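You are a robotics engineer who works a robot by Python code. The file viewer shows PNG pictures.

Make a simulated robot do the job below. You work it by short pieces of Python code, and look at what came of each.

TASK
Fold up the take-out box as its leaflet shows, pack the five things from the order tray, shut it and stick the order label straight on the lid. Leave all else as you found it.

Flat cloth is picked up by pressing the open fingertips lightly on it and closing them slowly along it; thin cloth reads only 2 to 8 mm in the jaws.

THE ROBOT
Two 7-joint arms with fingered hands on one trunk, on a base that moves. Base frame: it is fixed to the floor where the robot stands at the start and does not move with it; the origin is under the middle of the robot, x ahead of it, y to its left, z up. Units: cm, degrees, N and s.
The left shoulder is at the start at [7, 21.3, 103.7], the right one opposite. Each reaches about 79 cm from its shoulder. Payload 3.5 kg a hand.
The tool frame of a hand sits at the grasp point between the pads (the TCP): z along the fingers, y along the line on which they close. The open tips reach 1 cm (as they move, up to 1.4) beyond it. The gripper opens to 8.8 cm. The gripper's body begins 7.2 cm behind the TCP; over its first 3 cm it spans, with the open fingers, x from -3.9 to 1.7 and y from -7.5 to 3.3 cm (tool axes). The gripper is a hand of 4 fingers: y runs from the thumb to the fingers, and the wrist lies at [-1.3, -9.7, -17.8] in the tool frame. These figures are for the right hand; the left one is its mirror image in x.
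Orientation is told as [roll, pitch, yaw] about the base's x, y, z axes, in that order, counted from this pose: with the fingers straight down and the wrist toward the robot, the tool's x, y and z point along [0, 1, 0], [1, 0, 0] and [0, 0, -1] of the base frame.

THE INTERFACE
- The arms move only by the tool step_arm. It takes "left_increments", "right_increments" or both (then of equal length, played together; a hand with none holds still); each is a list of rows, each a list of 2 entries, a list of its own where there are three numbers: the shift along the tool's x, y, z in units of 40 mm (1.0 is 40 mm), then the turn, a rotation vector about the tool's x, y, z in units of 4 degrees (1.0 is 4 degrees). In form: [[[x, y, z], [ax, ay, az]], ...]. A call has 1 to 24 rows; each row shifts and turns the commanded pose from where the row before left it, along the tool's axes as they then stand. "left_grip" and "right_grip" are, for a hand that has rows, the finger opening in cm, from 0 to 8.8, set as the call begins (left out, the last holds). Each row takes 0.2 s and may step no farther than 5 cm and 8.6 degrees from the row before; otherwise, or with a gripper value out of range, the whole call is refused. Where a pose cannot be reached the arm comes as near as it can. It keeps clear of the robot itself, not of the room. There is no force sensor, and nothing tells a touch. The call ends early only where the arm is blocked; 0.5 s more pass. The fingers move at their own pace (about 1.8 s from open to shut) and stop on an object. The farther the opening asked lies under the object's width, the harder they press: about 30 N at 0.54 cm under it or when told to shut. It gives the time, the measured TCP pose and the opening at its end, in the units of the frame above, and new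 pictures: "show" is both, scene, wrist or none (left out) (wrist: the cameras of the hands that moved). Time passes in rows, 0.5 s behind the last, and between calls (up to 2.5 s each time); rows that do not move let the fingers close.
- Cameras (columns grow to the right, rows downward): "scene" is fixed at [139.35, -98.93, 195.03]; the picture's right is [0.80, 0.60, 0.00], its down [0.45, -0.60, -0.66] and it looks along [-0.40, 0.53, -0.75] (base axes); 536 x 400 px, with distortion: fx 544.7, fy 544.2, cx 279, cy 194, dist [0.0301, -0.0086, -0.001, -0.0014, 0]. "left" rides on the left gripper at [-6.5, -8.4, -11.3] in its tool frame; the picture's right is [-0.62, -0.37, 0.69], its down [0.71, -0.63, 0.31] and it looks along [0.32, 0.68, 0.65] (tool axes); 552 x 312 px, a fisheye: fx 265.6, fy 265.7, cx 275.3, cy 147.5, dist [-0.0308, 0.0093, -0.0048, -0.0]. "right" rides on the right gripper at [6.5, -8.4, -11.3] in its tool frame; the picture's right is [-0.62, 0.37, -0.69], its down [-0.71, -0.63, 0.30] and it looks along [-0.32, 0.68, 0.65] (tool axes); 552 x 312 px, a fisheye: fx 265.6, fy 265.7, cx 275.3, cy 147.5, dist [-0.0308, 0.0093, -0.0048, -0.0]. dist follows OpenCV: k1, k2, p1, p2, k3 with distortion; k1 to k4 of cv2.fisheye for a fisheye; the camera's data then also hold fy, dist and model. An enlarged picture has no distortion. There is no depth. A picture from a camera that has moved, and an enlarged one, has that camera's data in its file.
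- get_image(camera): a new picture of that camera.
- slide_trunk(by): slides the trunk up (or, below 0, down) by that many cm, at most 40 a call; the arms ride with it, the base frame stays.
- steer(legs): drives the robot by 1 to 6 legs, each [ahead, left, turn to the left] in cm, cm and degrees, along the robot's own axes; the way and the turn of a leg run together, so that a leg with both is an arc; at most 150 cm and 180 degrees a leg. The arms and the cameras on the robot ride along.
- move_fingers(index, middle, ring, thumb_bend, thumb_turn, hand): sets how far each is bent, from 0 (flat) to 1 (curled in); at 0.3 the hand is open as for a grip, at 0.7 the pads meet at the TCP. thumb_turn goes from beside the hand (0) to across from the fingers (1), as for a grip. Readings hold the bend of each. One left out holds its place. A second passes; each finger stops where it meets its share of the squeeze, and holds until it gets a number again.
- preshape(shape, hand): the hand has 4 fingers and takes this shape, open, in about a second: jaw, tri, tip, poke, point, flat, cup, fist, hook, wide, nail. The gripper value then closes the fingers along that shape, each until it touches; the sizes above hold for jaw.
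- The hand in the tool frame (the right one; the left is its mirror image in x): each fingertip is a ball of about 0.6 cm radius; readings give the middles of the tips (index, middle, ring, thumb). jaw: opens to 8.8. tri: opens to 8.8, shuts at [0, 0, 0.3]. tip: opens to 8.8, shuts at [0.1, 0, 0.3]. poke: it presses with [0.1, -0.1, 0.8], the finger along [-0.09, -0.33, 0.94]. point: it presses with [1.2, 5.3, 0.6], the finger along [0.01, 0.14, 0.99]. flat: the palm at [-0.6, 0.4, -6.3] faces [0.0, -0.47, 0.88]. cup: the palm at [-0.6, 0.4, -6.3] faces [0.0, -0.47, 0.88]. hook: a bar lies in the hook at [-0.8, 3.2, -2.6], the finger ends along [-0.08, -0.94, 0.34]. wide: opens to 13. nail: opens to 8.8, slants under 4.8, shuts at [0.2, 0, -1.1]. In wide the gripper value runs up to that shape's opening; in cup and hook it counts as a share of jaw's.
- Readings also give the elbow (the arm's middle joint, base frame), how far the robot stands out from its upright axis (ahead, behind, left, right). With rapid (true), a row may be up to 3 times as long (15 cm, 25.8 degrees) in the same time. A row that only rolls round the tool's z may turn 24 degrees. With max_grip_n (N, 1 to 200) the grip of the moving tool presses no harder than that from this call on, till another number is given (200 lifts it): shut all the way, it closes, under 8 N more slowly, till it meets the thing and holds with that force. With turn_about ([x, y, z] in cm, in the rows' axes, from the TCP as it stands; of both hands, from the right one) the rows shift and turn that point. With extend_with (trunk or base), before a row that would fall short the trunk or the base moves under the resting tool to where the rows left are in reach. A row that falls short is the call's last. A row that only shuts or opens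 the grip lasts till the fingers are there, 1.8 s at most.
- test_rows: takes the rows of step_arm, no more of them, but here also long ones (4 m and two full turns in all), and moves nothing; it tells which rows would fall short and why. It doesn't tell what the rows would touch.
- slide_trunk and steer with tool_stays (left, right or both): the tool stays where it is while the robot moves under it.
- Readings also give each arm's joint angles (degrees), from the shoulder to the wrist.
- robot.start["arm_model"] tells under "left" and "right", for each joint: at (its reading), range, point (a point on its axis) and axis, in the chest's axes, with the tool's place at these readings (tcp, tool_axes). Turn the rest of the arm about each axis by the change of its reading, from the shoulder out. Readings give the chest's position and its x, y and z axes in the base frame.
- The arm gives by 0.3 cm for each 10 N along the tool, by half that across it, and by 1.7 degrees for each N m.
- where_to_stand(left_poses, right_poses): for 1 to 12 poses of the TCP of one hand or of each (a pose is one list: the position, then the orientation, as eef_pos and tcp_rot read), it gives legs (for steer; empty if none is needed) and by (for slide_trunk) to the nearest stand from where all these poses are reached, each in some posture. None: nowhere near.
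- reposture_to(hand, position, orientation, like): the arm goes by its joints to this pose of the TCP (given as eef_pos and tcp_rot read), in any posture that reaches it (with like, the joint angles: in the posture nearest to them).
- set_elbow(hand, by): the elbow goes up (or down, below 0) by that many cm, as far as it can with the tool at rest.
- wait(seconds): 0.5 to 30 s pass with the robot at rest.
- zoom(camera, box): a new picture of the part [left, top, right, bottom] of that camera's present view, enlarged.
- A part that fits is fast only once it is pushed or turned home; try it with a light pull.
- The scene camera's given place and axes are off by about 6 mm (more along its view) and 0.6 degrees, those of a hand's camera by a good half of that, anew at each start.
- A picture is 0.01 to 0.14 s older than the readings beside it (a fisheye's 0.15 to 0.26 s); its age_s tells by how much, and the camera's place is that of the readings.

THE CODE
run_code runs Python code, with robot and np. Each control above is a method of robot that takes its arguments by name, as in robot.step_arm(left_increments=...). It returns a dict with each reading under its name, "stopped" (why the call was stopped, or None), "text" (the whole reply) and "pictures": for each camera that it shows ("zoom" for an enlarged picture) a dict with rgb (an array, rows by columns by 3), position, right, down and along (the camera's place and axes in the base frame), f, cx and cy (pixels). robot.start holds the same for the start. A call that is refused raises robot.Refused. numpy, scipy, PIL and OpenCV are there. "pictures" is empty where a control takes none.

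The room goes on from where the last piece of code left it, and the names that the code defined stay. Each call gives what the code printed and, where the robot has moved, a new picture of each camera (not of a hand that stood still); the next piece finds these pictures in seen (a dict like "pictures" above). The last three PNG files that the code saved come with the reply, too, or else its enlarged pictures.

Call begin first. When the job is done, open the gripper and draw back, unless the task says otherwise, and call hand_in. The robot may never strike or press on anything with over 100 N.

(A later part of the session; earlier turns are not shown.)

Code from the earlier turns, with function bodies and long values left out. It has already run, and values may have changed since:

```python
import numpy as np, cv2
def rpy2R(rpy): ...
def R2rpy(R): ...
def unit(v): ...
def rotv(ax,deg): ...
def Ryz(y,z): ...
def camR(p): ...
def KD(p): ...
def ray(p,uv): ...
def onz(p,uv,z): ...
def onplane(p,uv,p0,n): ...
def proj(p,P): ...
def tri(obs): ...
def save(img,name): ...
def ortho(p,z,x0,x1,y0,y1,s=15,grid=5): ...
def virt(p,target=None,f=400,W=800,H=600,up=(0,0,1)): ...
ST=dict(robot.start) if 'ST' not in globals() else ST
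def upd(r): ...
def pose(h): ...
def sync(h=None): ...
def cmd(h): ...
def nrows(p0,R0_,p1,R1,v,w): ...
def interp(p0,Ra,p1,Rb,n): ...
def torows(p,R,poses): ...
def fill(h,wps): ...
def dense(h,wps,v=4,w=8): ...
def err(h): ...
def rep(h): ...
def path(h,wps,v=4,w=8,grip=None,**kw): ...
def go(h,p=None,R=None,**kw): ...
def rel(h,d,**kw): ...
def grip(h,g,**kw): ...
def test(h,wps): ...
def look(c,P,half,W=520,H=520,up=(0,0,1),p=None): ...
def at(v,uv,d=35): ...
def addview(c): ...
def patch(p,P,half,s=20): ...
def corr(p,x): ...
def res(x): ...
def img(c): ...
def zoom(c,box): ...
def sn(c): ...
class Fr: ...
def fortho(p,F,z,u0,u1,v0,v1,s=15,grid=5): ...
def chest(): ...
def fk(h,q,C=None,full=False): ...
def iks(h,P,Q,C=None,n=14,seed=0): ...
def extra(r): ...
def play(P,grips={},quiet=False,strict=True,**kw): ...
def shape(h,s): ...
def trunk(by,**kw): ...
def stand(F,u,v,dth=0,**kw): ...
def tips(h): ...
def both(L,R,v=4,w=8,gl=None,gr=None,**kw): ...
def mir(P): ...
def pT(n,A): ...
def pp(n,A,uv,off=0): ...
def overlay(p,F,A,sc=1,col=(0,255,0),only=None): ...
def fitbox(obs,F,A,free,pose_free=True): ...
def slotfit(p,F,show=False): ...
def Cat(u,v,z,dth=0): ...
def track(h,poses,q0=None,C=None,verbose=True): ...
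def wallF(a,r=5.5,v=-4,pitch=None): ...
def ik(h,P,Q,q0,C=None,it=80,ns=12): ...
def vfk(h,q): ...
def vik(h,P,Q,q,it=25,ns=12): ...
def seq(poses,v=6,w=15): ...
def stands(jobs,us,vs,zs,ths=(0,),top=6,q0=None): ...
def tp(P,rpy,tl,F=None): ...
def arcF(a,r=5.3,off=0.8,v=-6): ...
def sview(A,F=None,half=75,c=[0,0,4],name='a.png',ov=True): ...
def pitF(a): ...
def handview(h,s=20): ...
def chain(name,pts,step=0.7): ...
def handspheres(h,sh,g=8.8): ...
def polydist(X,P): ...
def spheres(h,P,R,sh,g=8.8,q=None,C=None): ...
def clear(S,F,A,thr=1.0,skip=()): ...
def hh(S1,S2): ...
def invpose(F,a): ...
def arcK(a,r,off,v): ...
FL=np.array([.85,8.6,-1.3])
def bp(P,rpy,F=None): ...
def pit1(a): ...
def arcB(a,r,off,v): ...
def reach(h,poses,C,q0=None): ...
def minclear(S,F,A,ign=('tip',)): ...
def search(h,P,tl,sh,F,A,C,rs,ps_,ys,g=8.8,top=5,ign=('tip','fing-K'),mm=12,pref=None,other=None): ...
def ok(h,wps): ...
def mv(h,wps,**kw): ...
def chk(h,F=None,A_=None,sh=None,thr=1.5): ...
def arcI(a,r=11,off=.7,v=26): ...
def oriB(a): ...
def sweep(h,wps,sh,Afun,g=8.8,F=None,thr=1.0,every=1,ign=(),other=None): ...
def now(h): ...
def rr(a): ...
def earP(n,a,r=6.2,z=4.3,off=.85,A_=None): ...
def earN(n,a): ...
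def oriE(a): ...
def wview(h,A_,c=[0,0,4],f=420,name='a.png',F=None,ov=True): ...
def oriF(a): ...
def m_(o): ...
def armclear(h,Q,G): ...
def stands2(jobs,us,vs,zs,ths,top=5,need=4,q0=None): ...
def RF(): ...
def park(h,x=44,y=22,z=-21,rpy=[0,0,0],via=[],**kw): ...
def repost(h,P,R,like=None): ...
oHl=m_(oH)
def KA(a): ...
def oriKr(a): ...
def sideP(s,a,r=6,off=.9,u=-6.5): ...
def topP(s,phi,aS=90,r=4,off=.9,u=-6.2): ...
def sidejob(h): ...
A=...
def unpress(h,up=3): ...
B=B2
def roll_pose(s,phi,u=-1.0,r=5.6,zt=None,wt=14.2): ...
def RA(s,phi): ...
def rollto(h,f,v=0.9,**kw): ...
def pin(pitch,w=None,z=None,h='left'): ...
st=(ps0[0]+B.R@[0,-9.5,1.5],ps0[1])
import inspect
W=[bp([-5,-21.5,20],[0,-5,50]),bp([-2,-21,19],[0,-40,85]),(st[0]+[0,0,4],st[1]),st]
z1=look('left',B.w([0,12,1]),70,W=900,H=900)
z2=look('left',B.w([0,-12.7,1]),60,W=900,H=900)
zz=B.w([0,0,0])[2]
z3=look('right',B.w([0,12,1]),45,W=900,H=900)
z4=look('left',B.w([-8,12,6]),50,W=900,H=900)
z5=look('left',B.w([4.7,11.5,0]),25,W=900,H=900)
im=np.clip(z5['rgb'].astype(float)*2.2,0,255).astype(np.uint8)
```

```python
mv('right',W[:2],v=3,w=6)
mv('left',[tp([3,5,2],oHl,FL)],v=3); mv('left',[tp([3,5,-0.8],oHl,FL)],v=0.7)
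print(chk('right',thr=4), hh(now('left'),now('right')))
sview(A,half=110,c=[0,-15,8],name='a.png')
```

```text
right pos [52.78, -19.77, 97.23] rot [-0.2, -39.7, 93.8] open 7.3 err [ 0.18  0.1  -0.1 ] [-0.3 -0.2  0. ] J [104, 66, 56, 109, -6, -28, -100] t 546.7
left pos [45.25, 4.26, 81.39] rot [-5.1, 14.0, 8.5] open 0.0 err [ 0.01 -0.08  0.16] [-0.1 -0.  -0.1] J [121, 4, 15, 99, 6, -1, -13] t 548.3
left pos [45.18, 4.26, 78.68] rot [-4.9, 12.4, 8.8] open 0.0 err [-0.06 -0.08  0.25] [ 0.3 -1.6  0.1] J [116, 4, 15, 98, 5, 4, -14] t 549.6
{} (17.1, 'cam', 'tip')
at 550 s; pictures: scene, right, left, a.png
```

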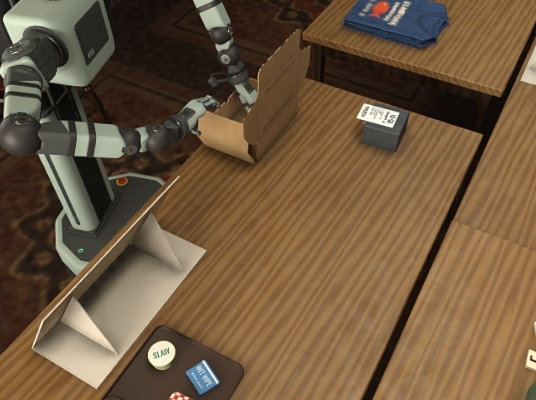

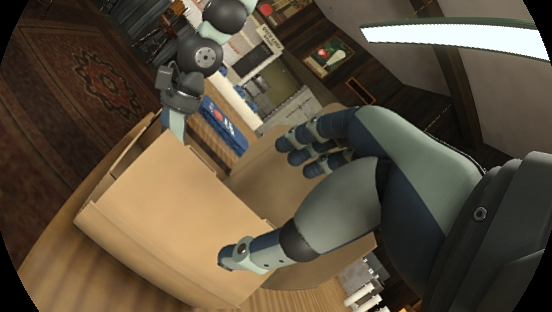

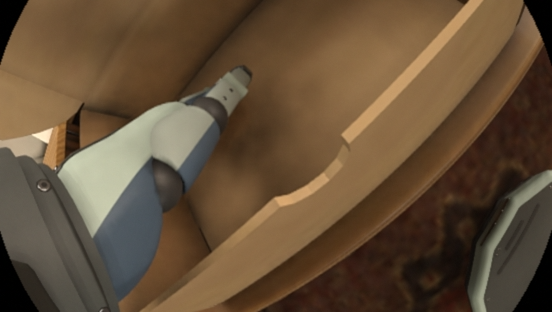

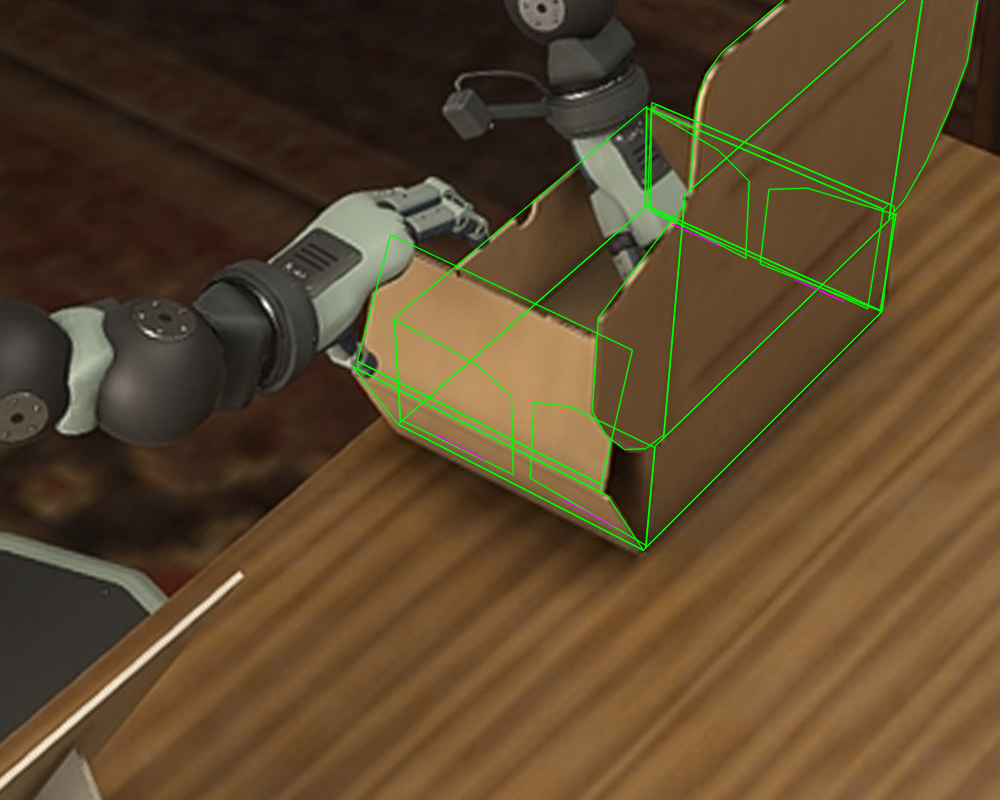

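```python
s1=(st[0]+B.R@[0,1.2,0.5],st[1])
mv('right',[(s1[0]+[0,0,3.5],s1[1]),s1],v=1.5,w=4)
print(chk('right',thr=4))
sview(A,half=110,c=[0,-25,8],name='a.png',ov=False)
```

```text
right pos [53.5, -18.37, 89.96] rot [0.0, -49.1, 98.5] open 7.3 err [0.08 0.24 0.2 ] [-0.  -0.  -0.1] J [82, 56, 58, 91, -29, -40, -100] t 552.0
{'fing-Ir': 2.2, 'tip-Ir': 1.1, 'wrist-leaf': 3.9, 'fore-leaf': 2.8}
at 552 s; pictures: scene, right, a.png
```

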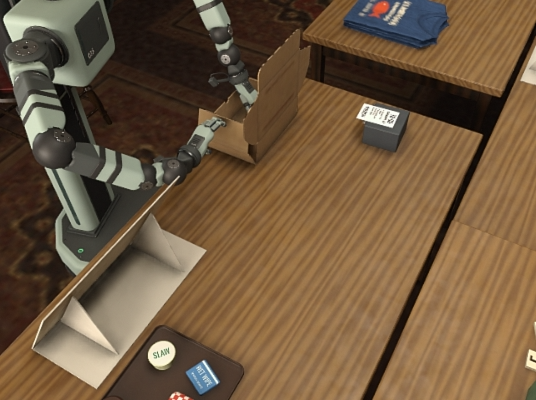

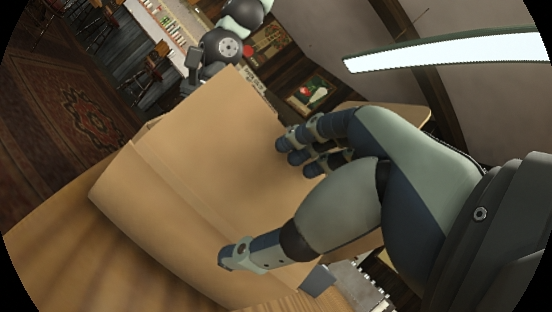

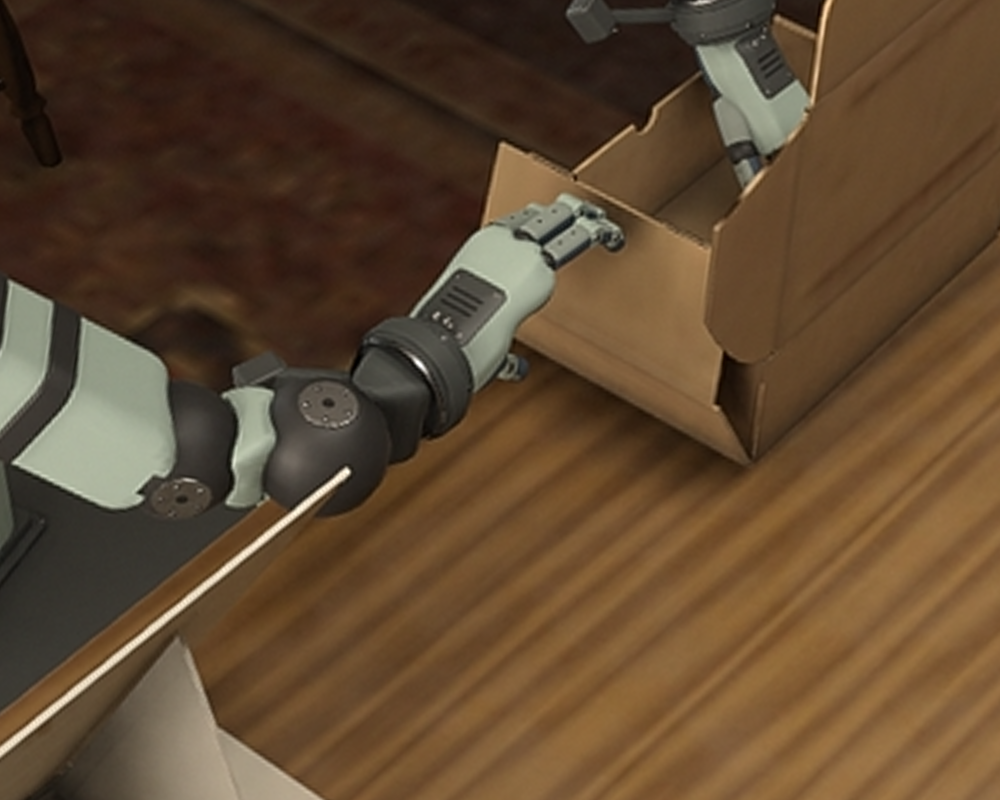

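```python
for f in [60,75,90,105]:
    print(f,roll_pose(-1,f,wt=14.3)[1:]); rollto('right',f,max_grip_n=25)
print(hh(now('left'),now('right')))
sview(RA(-1,105),half=70,c=[0,-10,6],name='a.png')
```

```text
60 (np.float64(7.483753267334797), np.float64(-48.6257393834185))
right pos [52.15, -10.47, 87.77] rot [-0.1, -48.8, 98.9] open 7.36 err [-0.03 -0.01  0.  ] [ 0.2 -0.   0.2] J [77, 44, 62, 86, -28, -32, -101] t 554.5
75 (np.float64(7.34717327355452), np.float64(-39.66309084056741))
right pos [52.21, -10.05, 86.95] rot [0.0, -39.7, 98.7] open 7.25 err [ 0.09 -0.04 -0.07] [0.  0.  0.1] J [84, 43, 58, 89, -19, -27, -101] t 555.6
90 (np.float64(7.029696623641478), np.float64(-30.92702809637273))
right pos [52.11, -9.66, 86.09] rot [0.2, -31.0, 98.5] open 7.25 err [ 0.04  0.08 -0.09] [ 0.   0.2 -0. ] J [91, 40, 54, 91, -11, -23, -99] t 556.7
105 (np.float64(6.669255732432301), np.float64(-24.686864452242133))
right pos [52.16, -9.93, 85.26] rot [-0.1, -24.8, 98.5] open 6.41 err [ 0.1  -0.26  0.14] [ 0.1 -0.1 -0.2] J [95, 38, 52, 92, -5, -20, -98] t 557.8
(7.5, 'thumb', 'tip')
at 558 s; pictures: scene, right, a.png
```

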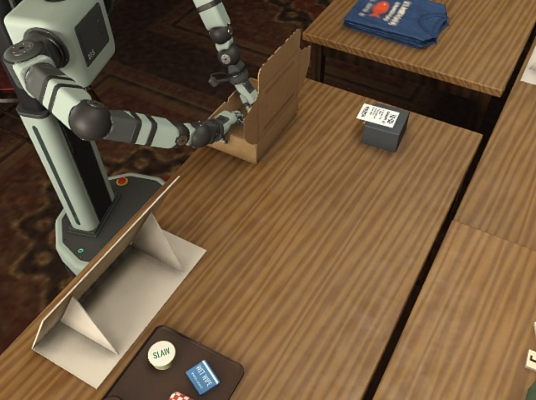

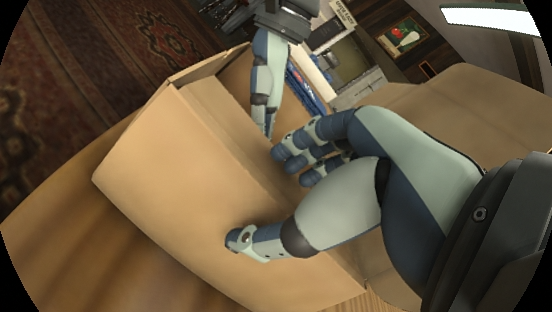

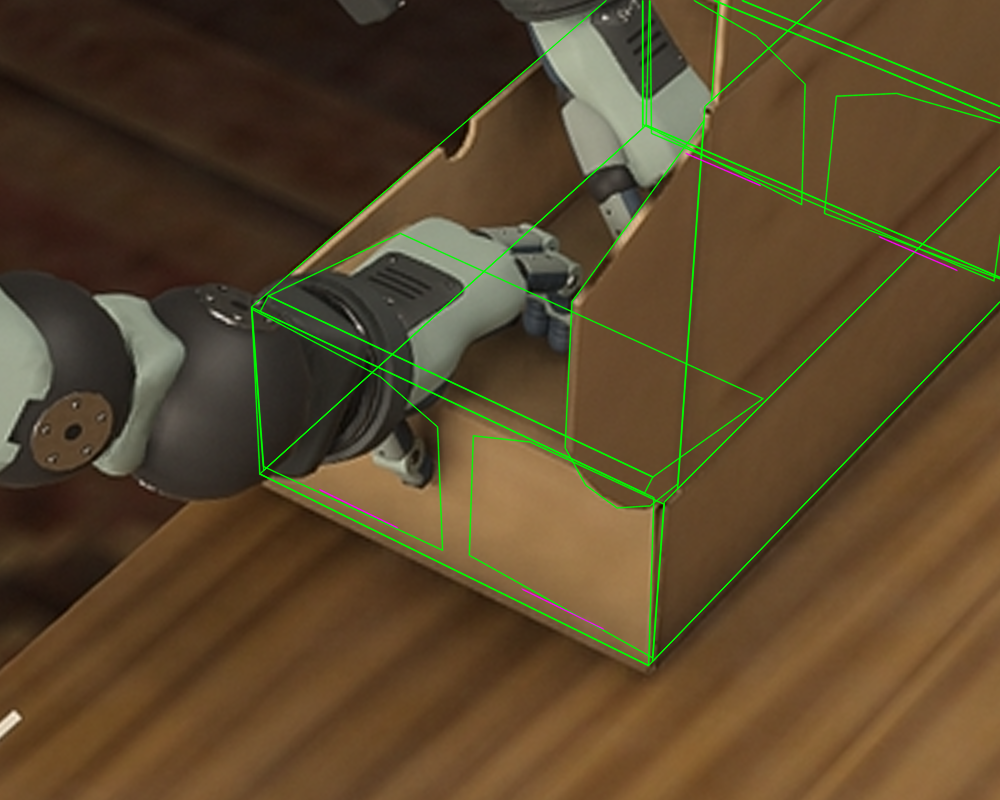

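```python
for f in [120,135,150]:
    print(f,roll_pose(-1,f,wt=14.3)[1:]); rollto('right',f)
sview(RA(-1,150),half=70,c=[0,-10,6],name='a.png')
wview('left',RA(-1,150),c=[0,-10,2],f=420,name='b.png')
```

```text
120 (np.float64(6.048959753618712), np.float64(-19.15398242785451))
right pos [52.1, -9.96, 84.1] rot [-0.2, -19.3, 98.6] open 6.51 err [ 0.02 -0.17  0.03] [ 0.2 -0.2 -0.1] J [97, 35, 51, 91, -1, -19, -97] t 558.7
135 (np.float64(5.168056958817082), np.float64(-14.125743688300835))
right pos [52.28, -10.09, 83.17] rot [0.1, -14.0, 98.6] open 5.42 err [0.15 0.01 0.05] [-0.1  0.1 -0. ] J [99, 32, 49, 90, 3, -18, -96] t 559.6
150 (np.float64(4.068296666203162), np.float64(-10.427220857412074))
right pos [52.3, -10.63, 82.41] rot [0.0, -10.5, 98.6] open 4.45 err [ 0.1  -0.05  0.14] [ 0.1  0.  -0. ] J [100, 31, 48, 90, 5, -18, -95] t 560.6
at 561 s; pictures: scene, right, a.png, b.png
```

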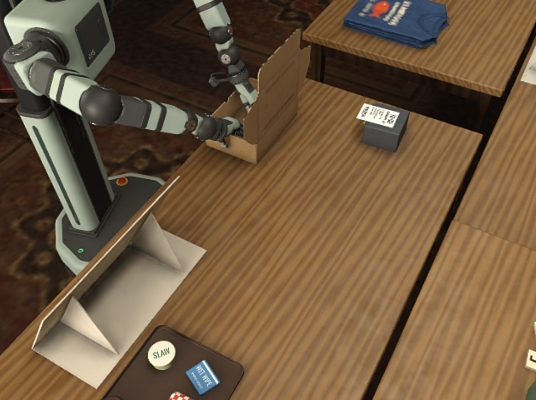

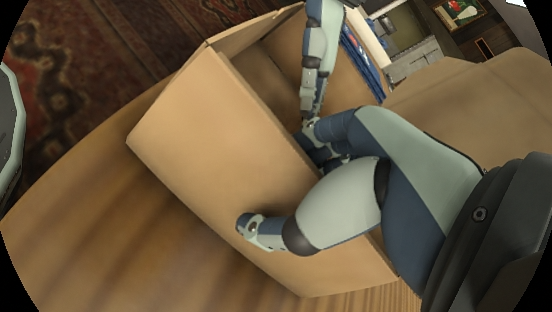

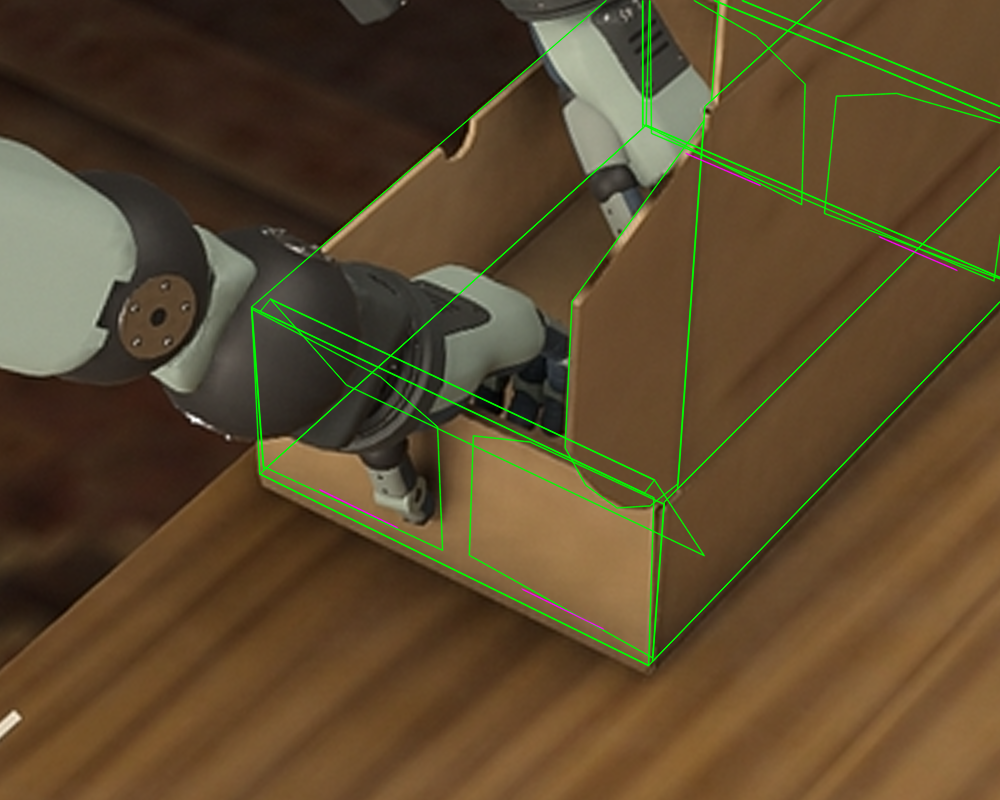

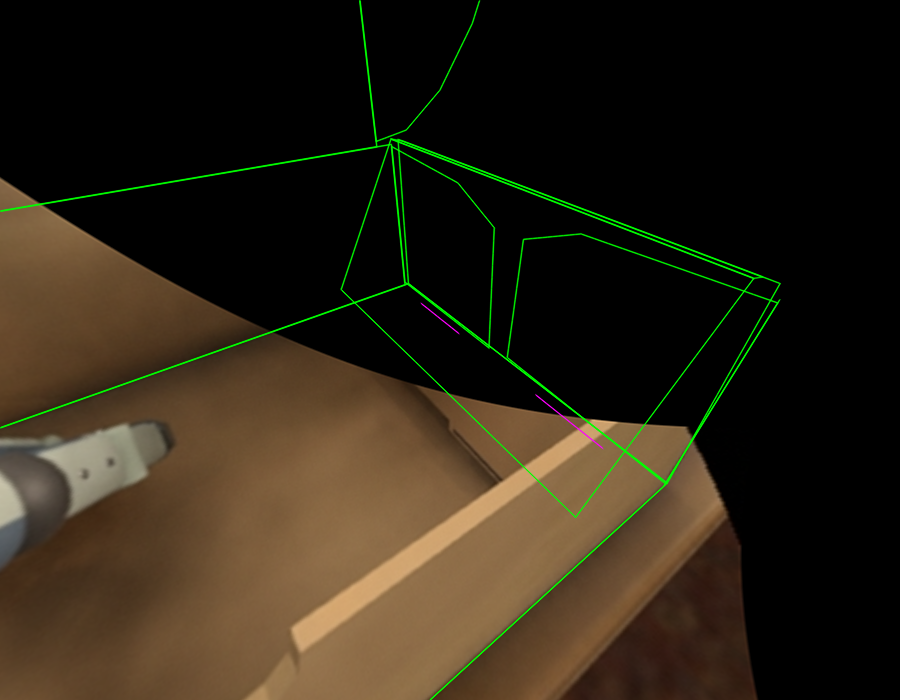

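```python
unpress('left')
Wl=[tp([2,5,10],oHl,FL),tp([0,3,11],[-5,14,-25],FL)]
sweep('left',Wl,'flat',RA(-1,150),thr=2,other=now('right'))
mv('left',Wl,v=2,w=4)
def rv(name='a.png',c=[0,-11,1.5],half=75,gain=1.8,h='left'):
    z=look(h,B.w(c),half,W=900,H=700); save(np.clip(z['rgb'].astype(float)*gain,0,255).astype(np.uint8),name); return z
z=rv()
```

```text
0 [130, 17, 31, 105, 25, -7, -19] 0.0 {}
1 [128, 27, 35, 103, 26, -16, -51] 0.0 {}
left pos [42.1, 5.61, 90.24] rot [-5.0, 14.0, -16.1] open 0.0 err [-0.31 -0.06  0.01] [ 0.  -0.   0.3] J [137, 10, 11, 105, -3, -17, -37] t 566.8
at 567 s; pictures: scene, right, left, a.png
```

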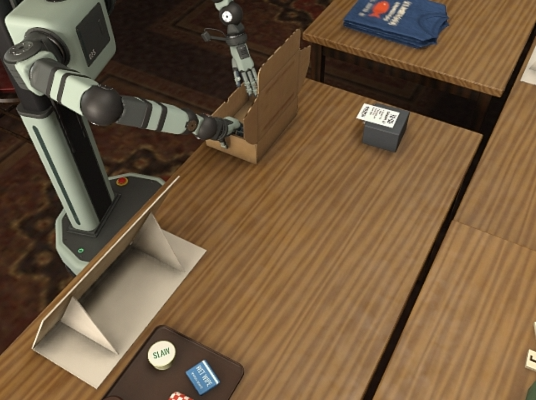

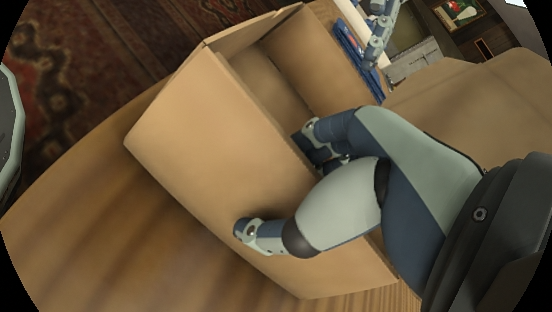

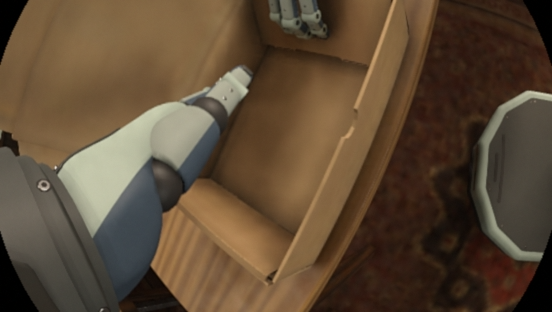

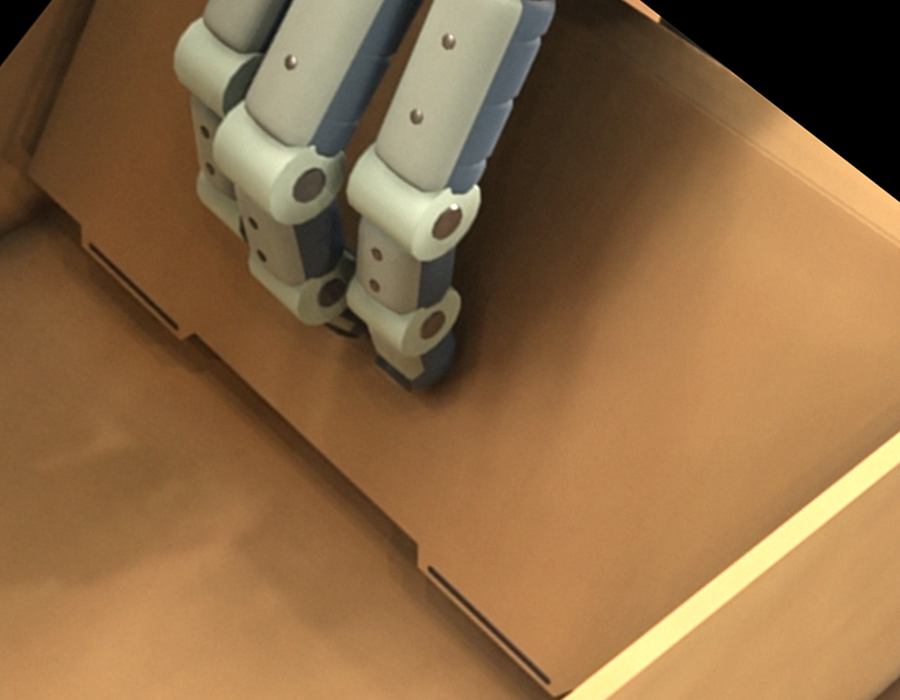

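```python
print(B.l(pose('right')[0]))
mv('right',[pin(-10,12.3,3.8,'right')],v=0.4,w=2,grip=2.6)
z=rv('a.png')
mv('right',[pin(-12,12.7,3.8,'right')],v=0.15,w=1,grip=0.0)
grip('right',0.0)
z=rv('b.png')
```

```text
[ -0.85 -11.71   3.98]
right pos [52.33, -11.25, 82.3] rot [-0.2, -9.9, 98.6] open 2.58 err [ 0.04 -0.09 -0.1 ] [-0.1 -0.2 -0.1] J [101, 32, 48, 91, 6, -17, -95] t 568.4
right pos [52.4, -11.63, 82.39] rot [0.1, -11.6, 98.6] open 2.01 err [ 0.05 -0.06 -0.  ] [-0.4  0.  -0. ] J [100, 33, 47, 92, 4, -18, -96] t 569.8
right pos [52.4, -11.63, 82.39] rot [0.1, -11.6, 98.6] open 2.01 err [ 0.05 -0.06 -0.  ] [-0.4  0.  -0. ] J [100, 33, 47, 92, 4, -18, -96] t 570.1
at 570 s; pictures: scene, right, a.png, b.png
```

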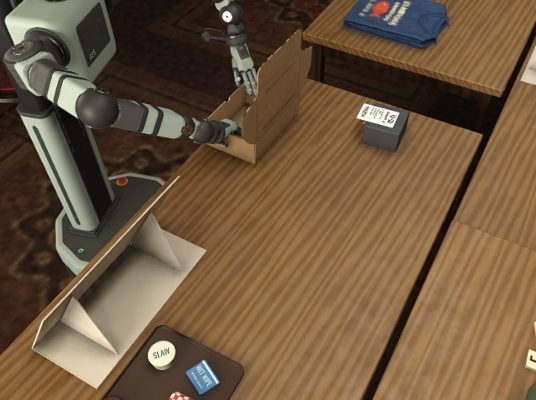

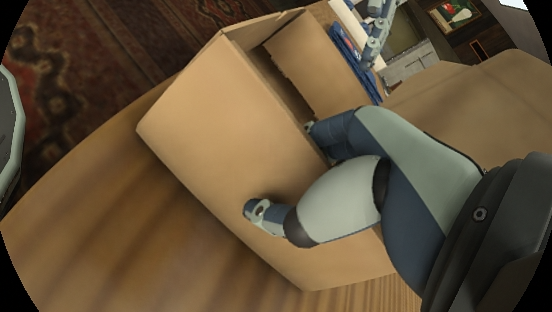

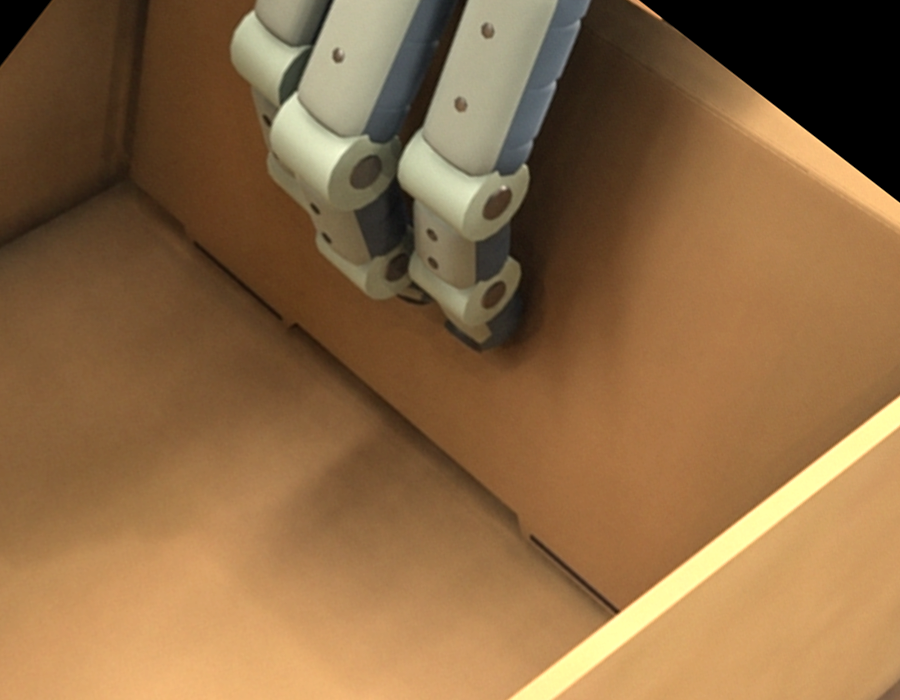

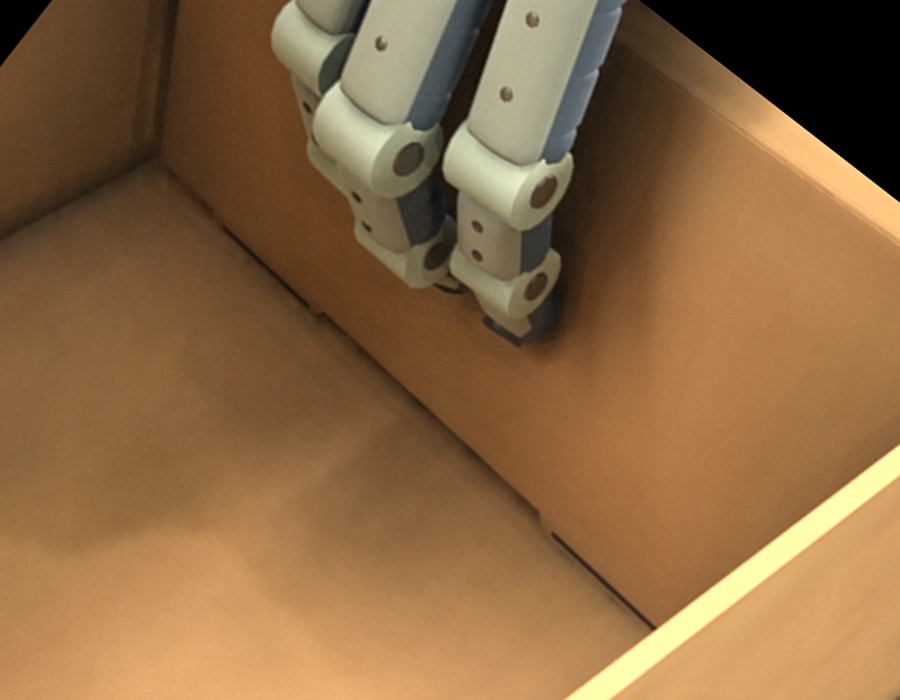

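```python
wview('left',A,c=[0,0,3],f=420,name='a.png')
sview(RA(-1,170),half=70,c=[0,0,6],name='b.png')
z=rv('c.png',c=[0,11,3],half=50,h='right')
```

```text
at 570 s; pictures: a.png, b.png, c.png
```

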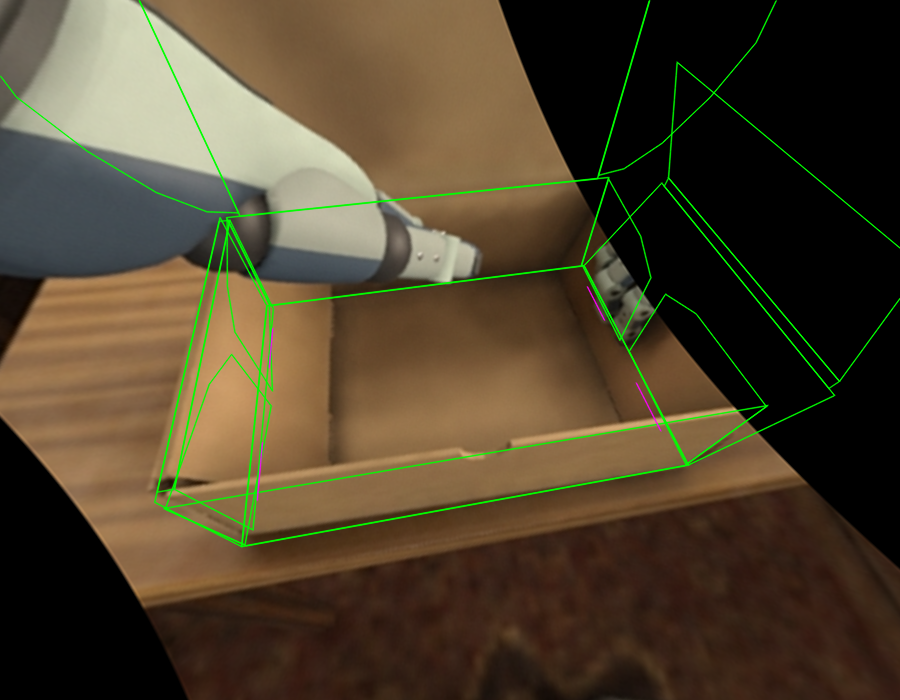

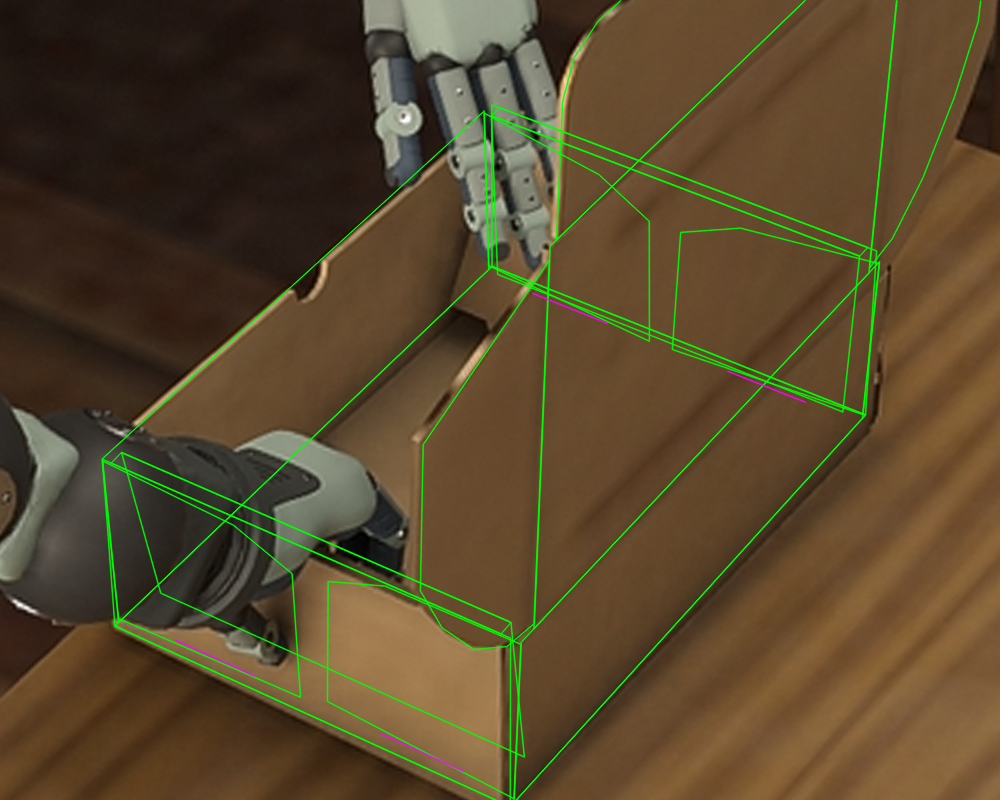

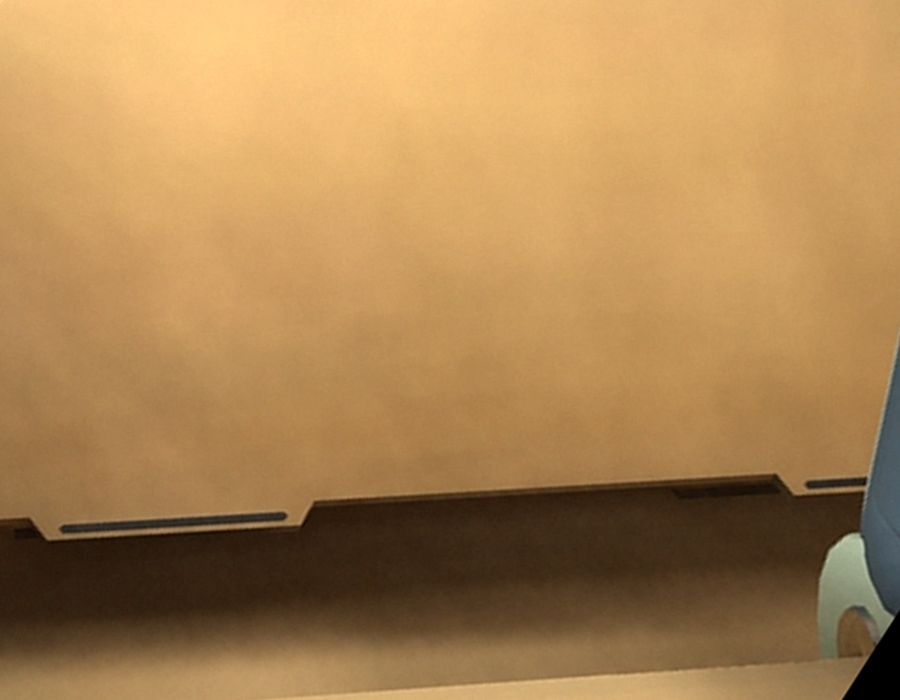

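```python
A.update(Sl=86,Gl=70,Il=70,Sr=90,Gr=84,Ir=84)
for yaw in (-25,-35,-45):
    Wl=[tp([2.5,0,6],[-5,14,yaw],FL),tp([2.5,0,-0.8],[-5,14,yaw],FL)]
    sweep('left',Wl,'flat',A,thr=2,other=now('right'),ign=('tip-base','tip-table','fing-base','fing-table'))
    P,R=Wl[-1]; print(B.l(P+R@[-6.5,-8.4,-11.3]))
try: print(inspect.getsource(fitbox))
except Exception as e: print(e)
```

```text
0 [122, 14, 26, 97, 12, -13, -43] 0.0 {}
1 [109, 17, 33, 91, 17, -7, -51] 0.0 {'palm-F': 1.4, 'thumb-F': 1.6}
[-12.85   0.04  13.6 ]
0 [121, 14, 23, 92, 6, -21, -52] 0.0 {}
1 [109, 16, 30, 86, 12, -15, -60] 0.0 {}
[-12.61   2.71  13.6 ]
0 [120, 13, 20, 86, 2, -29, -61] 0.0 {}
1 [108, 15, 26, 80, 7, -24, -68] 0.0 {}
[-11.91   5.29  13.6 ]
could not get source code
at 570 s; pictures: none, as the robot has not moved
```

```python
Wl=[tp([3,0,8],[-5,14,-45],FL),tp([3,0,2],[-5,14,-45],FL)]
mv('left',Wl,v=2,w=4); mv('left',[tp([3,0,-0.8],[-5,14,-45],FL)],v=0.6)
z=rv('a.png',half=90)
print(ST['right_opening'],err('right'))
```

```text
left pos [46.75, 6.01, 81.26] rot [-5.2, 14.1, -36.4] open 0.0 err [-0.11  0.01  0.03] [-0.1  0.2  0. ] J [115, 6, 10, 82, -12, -25, -54] t 572.3
left pos [46.96, 5.77, 79.01] rot [-4.8, 12.1, -36.2] open 0.0 err [ 0.1  -0.23  0.58] [-1.  -1.6  0.1] J [111, 7, 10, 80, -13, -22, -55] t 573.8
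1.9 (array([ 0.1 , -0.28, -0.26]), array([-0.4,  0.2, -0.2]))
at 574 s; pictures: scene, left, a.png
```

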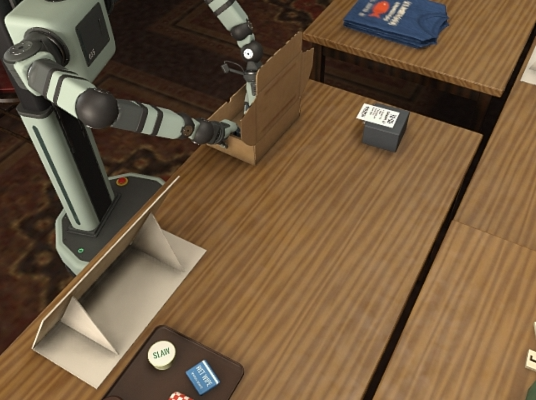

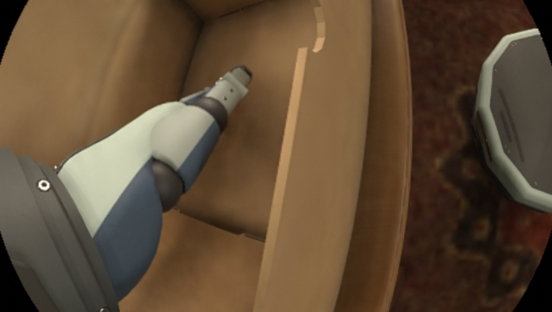

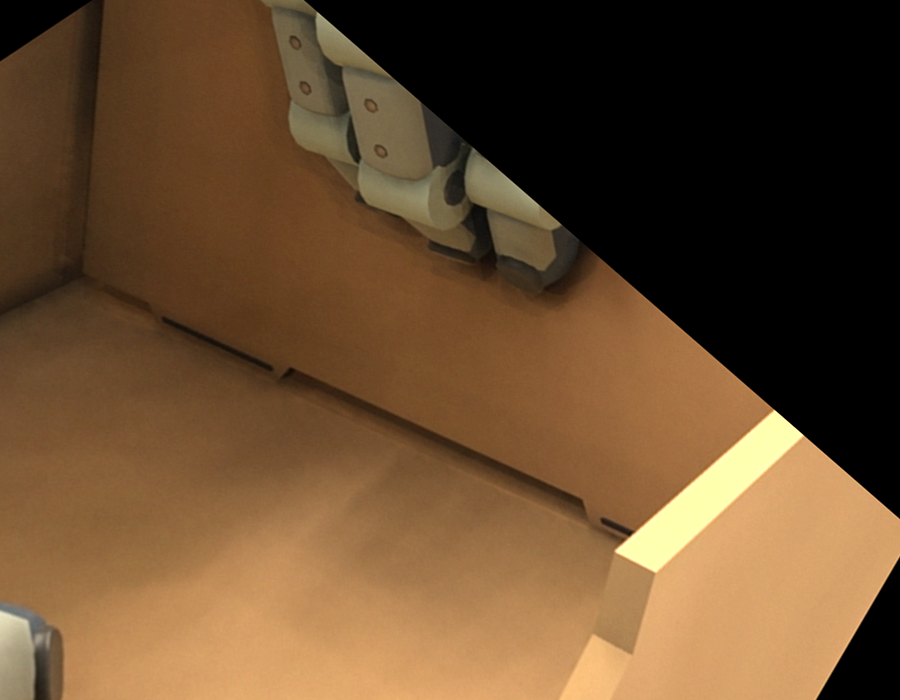

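```python
def tilt(h,dp,dz=0,dw=0,v=0.3,w=1.5,**kw):
    s=1 if h=='left' else -1
    P,R=cmd(h); piv=tips(h)[3]; Q=rotv(B.R@[s*1.,0,0],dp)
    return path(h,[(piv+Q@(P-piv)+B.R@[0,s*dw,dz],Q@R)],v=v,w=w,**kw)
P,R=cmd('right'); print(R2rpy(B.R.T@rotv(B.R@[-1.,0,0],-6)@R))
print([B.l(t).round(2) for t in tips('right')])
tilt('right',-6); print([B.l(t).round(2) for t in tips('right')]); z=rv('a.png',half=90)
tilt('right',-6); print([B.l(t).round(2) for t in tips('right')]); z=rv('b.png',half=90)
```

```text
[  0. -18.  90.]
[array([ -1.23, -11.47,   3.88]), array([ -0.02, -11.44,   3.91]), array([  1.33, -11.5 ,   4.23]), array([ -0.99, -14.25,   3.4 ])]
right pos [52.53, -11.92, 82.21] rot [0.3, -17.3, 98.4] open 1.83 err [ 0.17 -0.28 -0.34] [-0.7  0.2 -0.2] J [97, 36, 48, 91, -2, -19, -98] t 575.1
[array([ -1.16, -11.57,   4.12]), array([  0.05, -11.54,   4.15]), array([  1.47, -11.68,   4.37]), array([ -0.81, -14.13,   3.34])]
right pos [52.49, -11.85, 82.06] rot [0.1, -23.0, 98.6] open 1.81 err [ 0.11 -0.11 -0.62] [-1.  -0.1 -0. ] J [93, 39, 49, 90, -7, -21, -100] t 576.4
[array([ -1.32, -11.58,   4.  ]), array([ -0.02, -11.59,   4.13]), array([  1.44, -11.66,   4.37]), array([ -0.78, -13.89,   3.29])]
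at 576 s; pictures: scene, right, a.png, b.png
```

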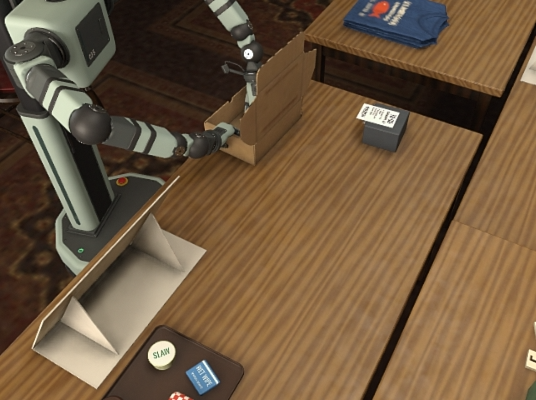

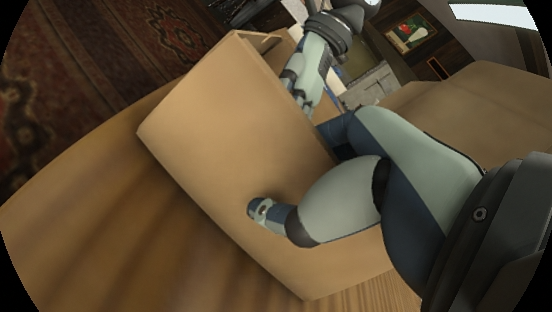

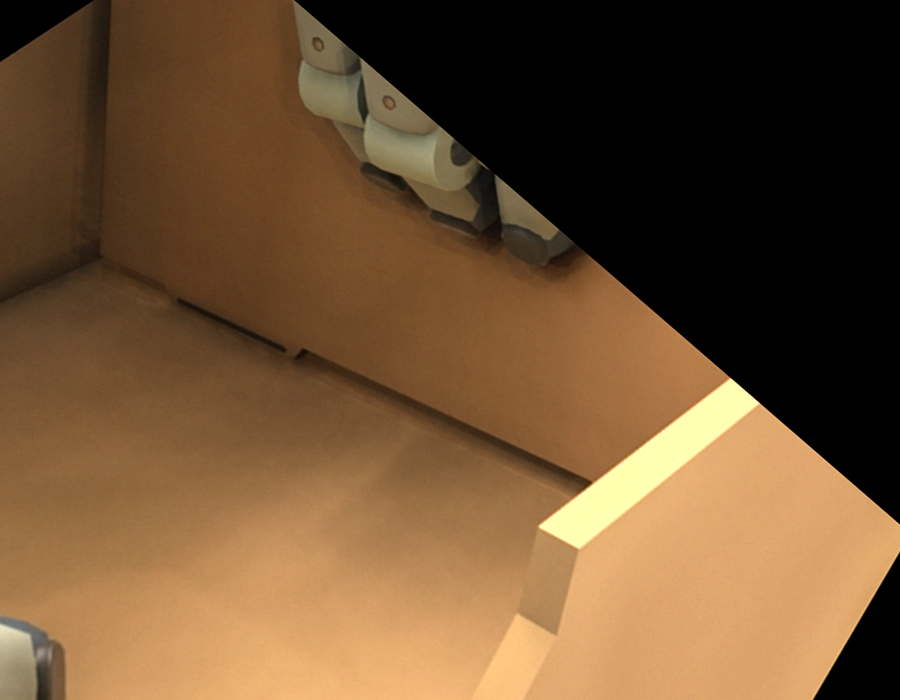

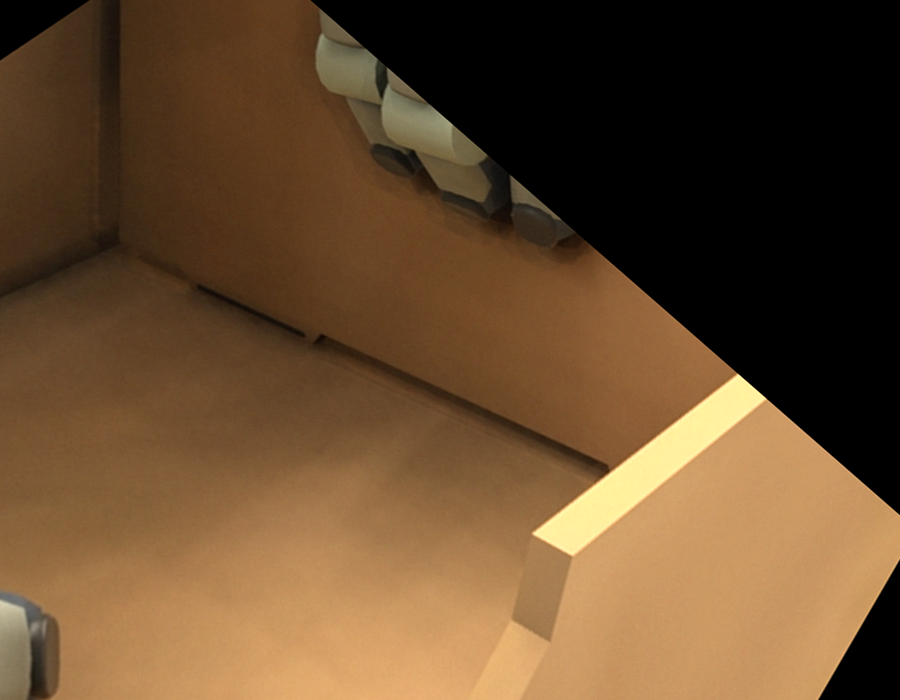

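```python
for p_ in [(198,287),(304,336),(120,243),(0,297),(325,337),(608,466)]: print(p_,B.l(onz(z,p_,zz)).round(2))
for p_ in [(533,534),(573,556)]: print(p_,B.l(onz(z,p_,zz+8.15)).round(2))
print(B.l(z['position']))
sview(A,half=70,c=[0,-5,6],name='a.png')
zr=look('right',B.w([-8,-13,6]),70,W=900,H=900); save(overlay(zr,B,A),'b.png')
zr2=look('right',B.w([-8.5,-13,8]),25,W=900,H=900); save(zr2['rgb'],'c.png')
```

```text
(198, 287) [  6.6  -12.12   0.  ]
(304, 336) [  3.83 -11.91   0.  ]
(120, 243) [  9.1  -12.52   0.  ]
(0, 297) [ 9.26 -9.7   0.  ]
(325, 337) [  3.51 -12.1    0.  ]
(608, 466) [ -2.52 -11.65   0.  ]
(533, 534) [-8.15 -0.63  8.15]
(573, 556) [-8.44 -0.59  8.15]
[-11.86   5.27  13.53]
at 576 s; pictures: a.png, b.png, c.png
```

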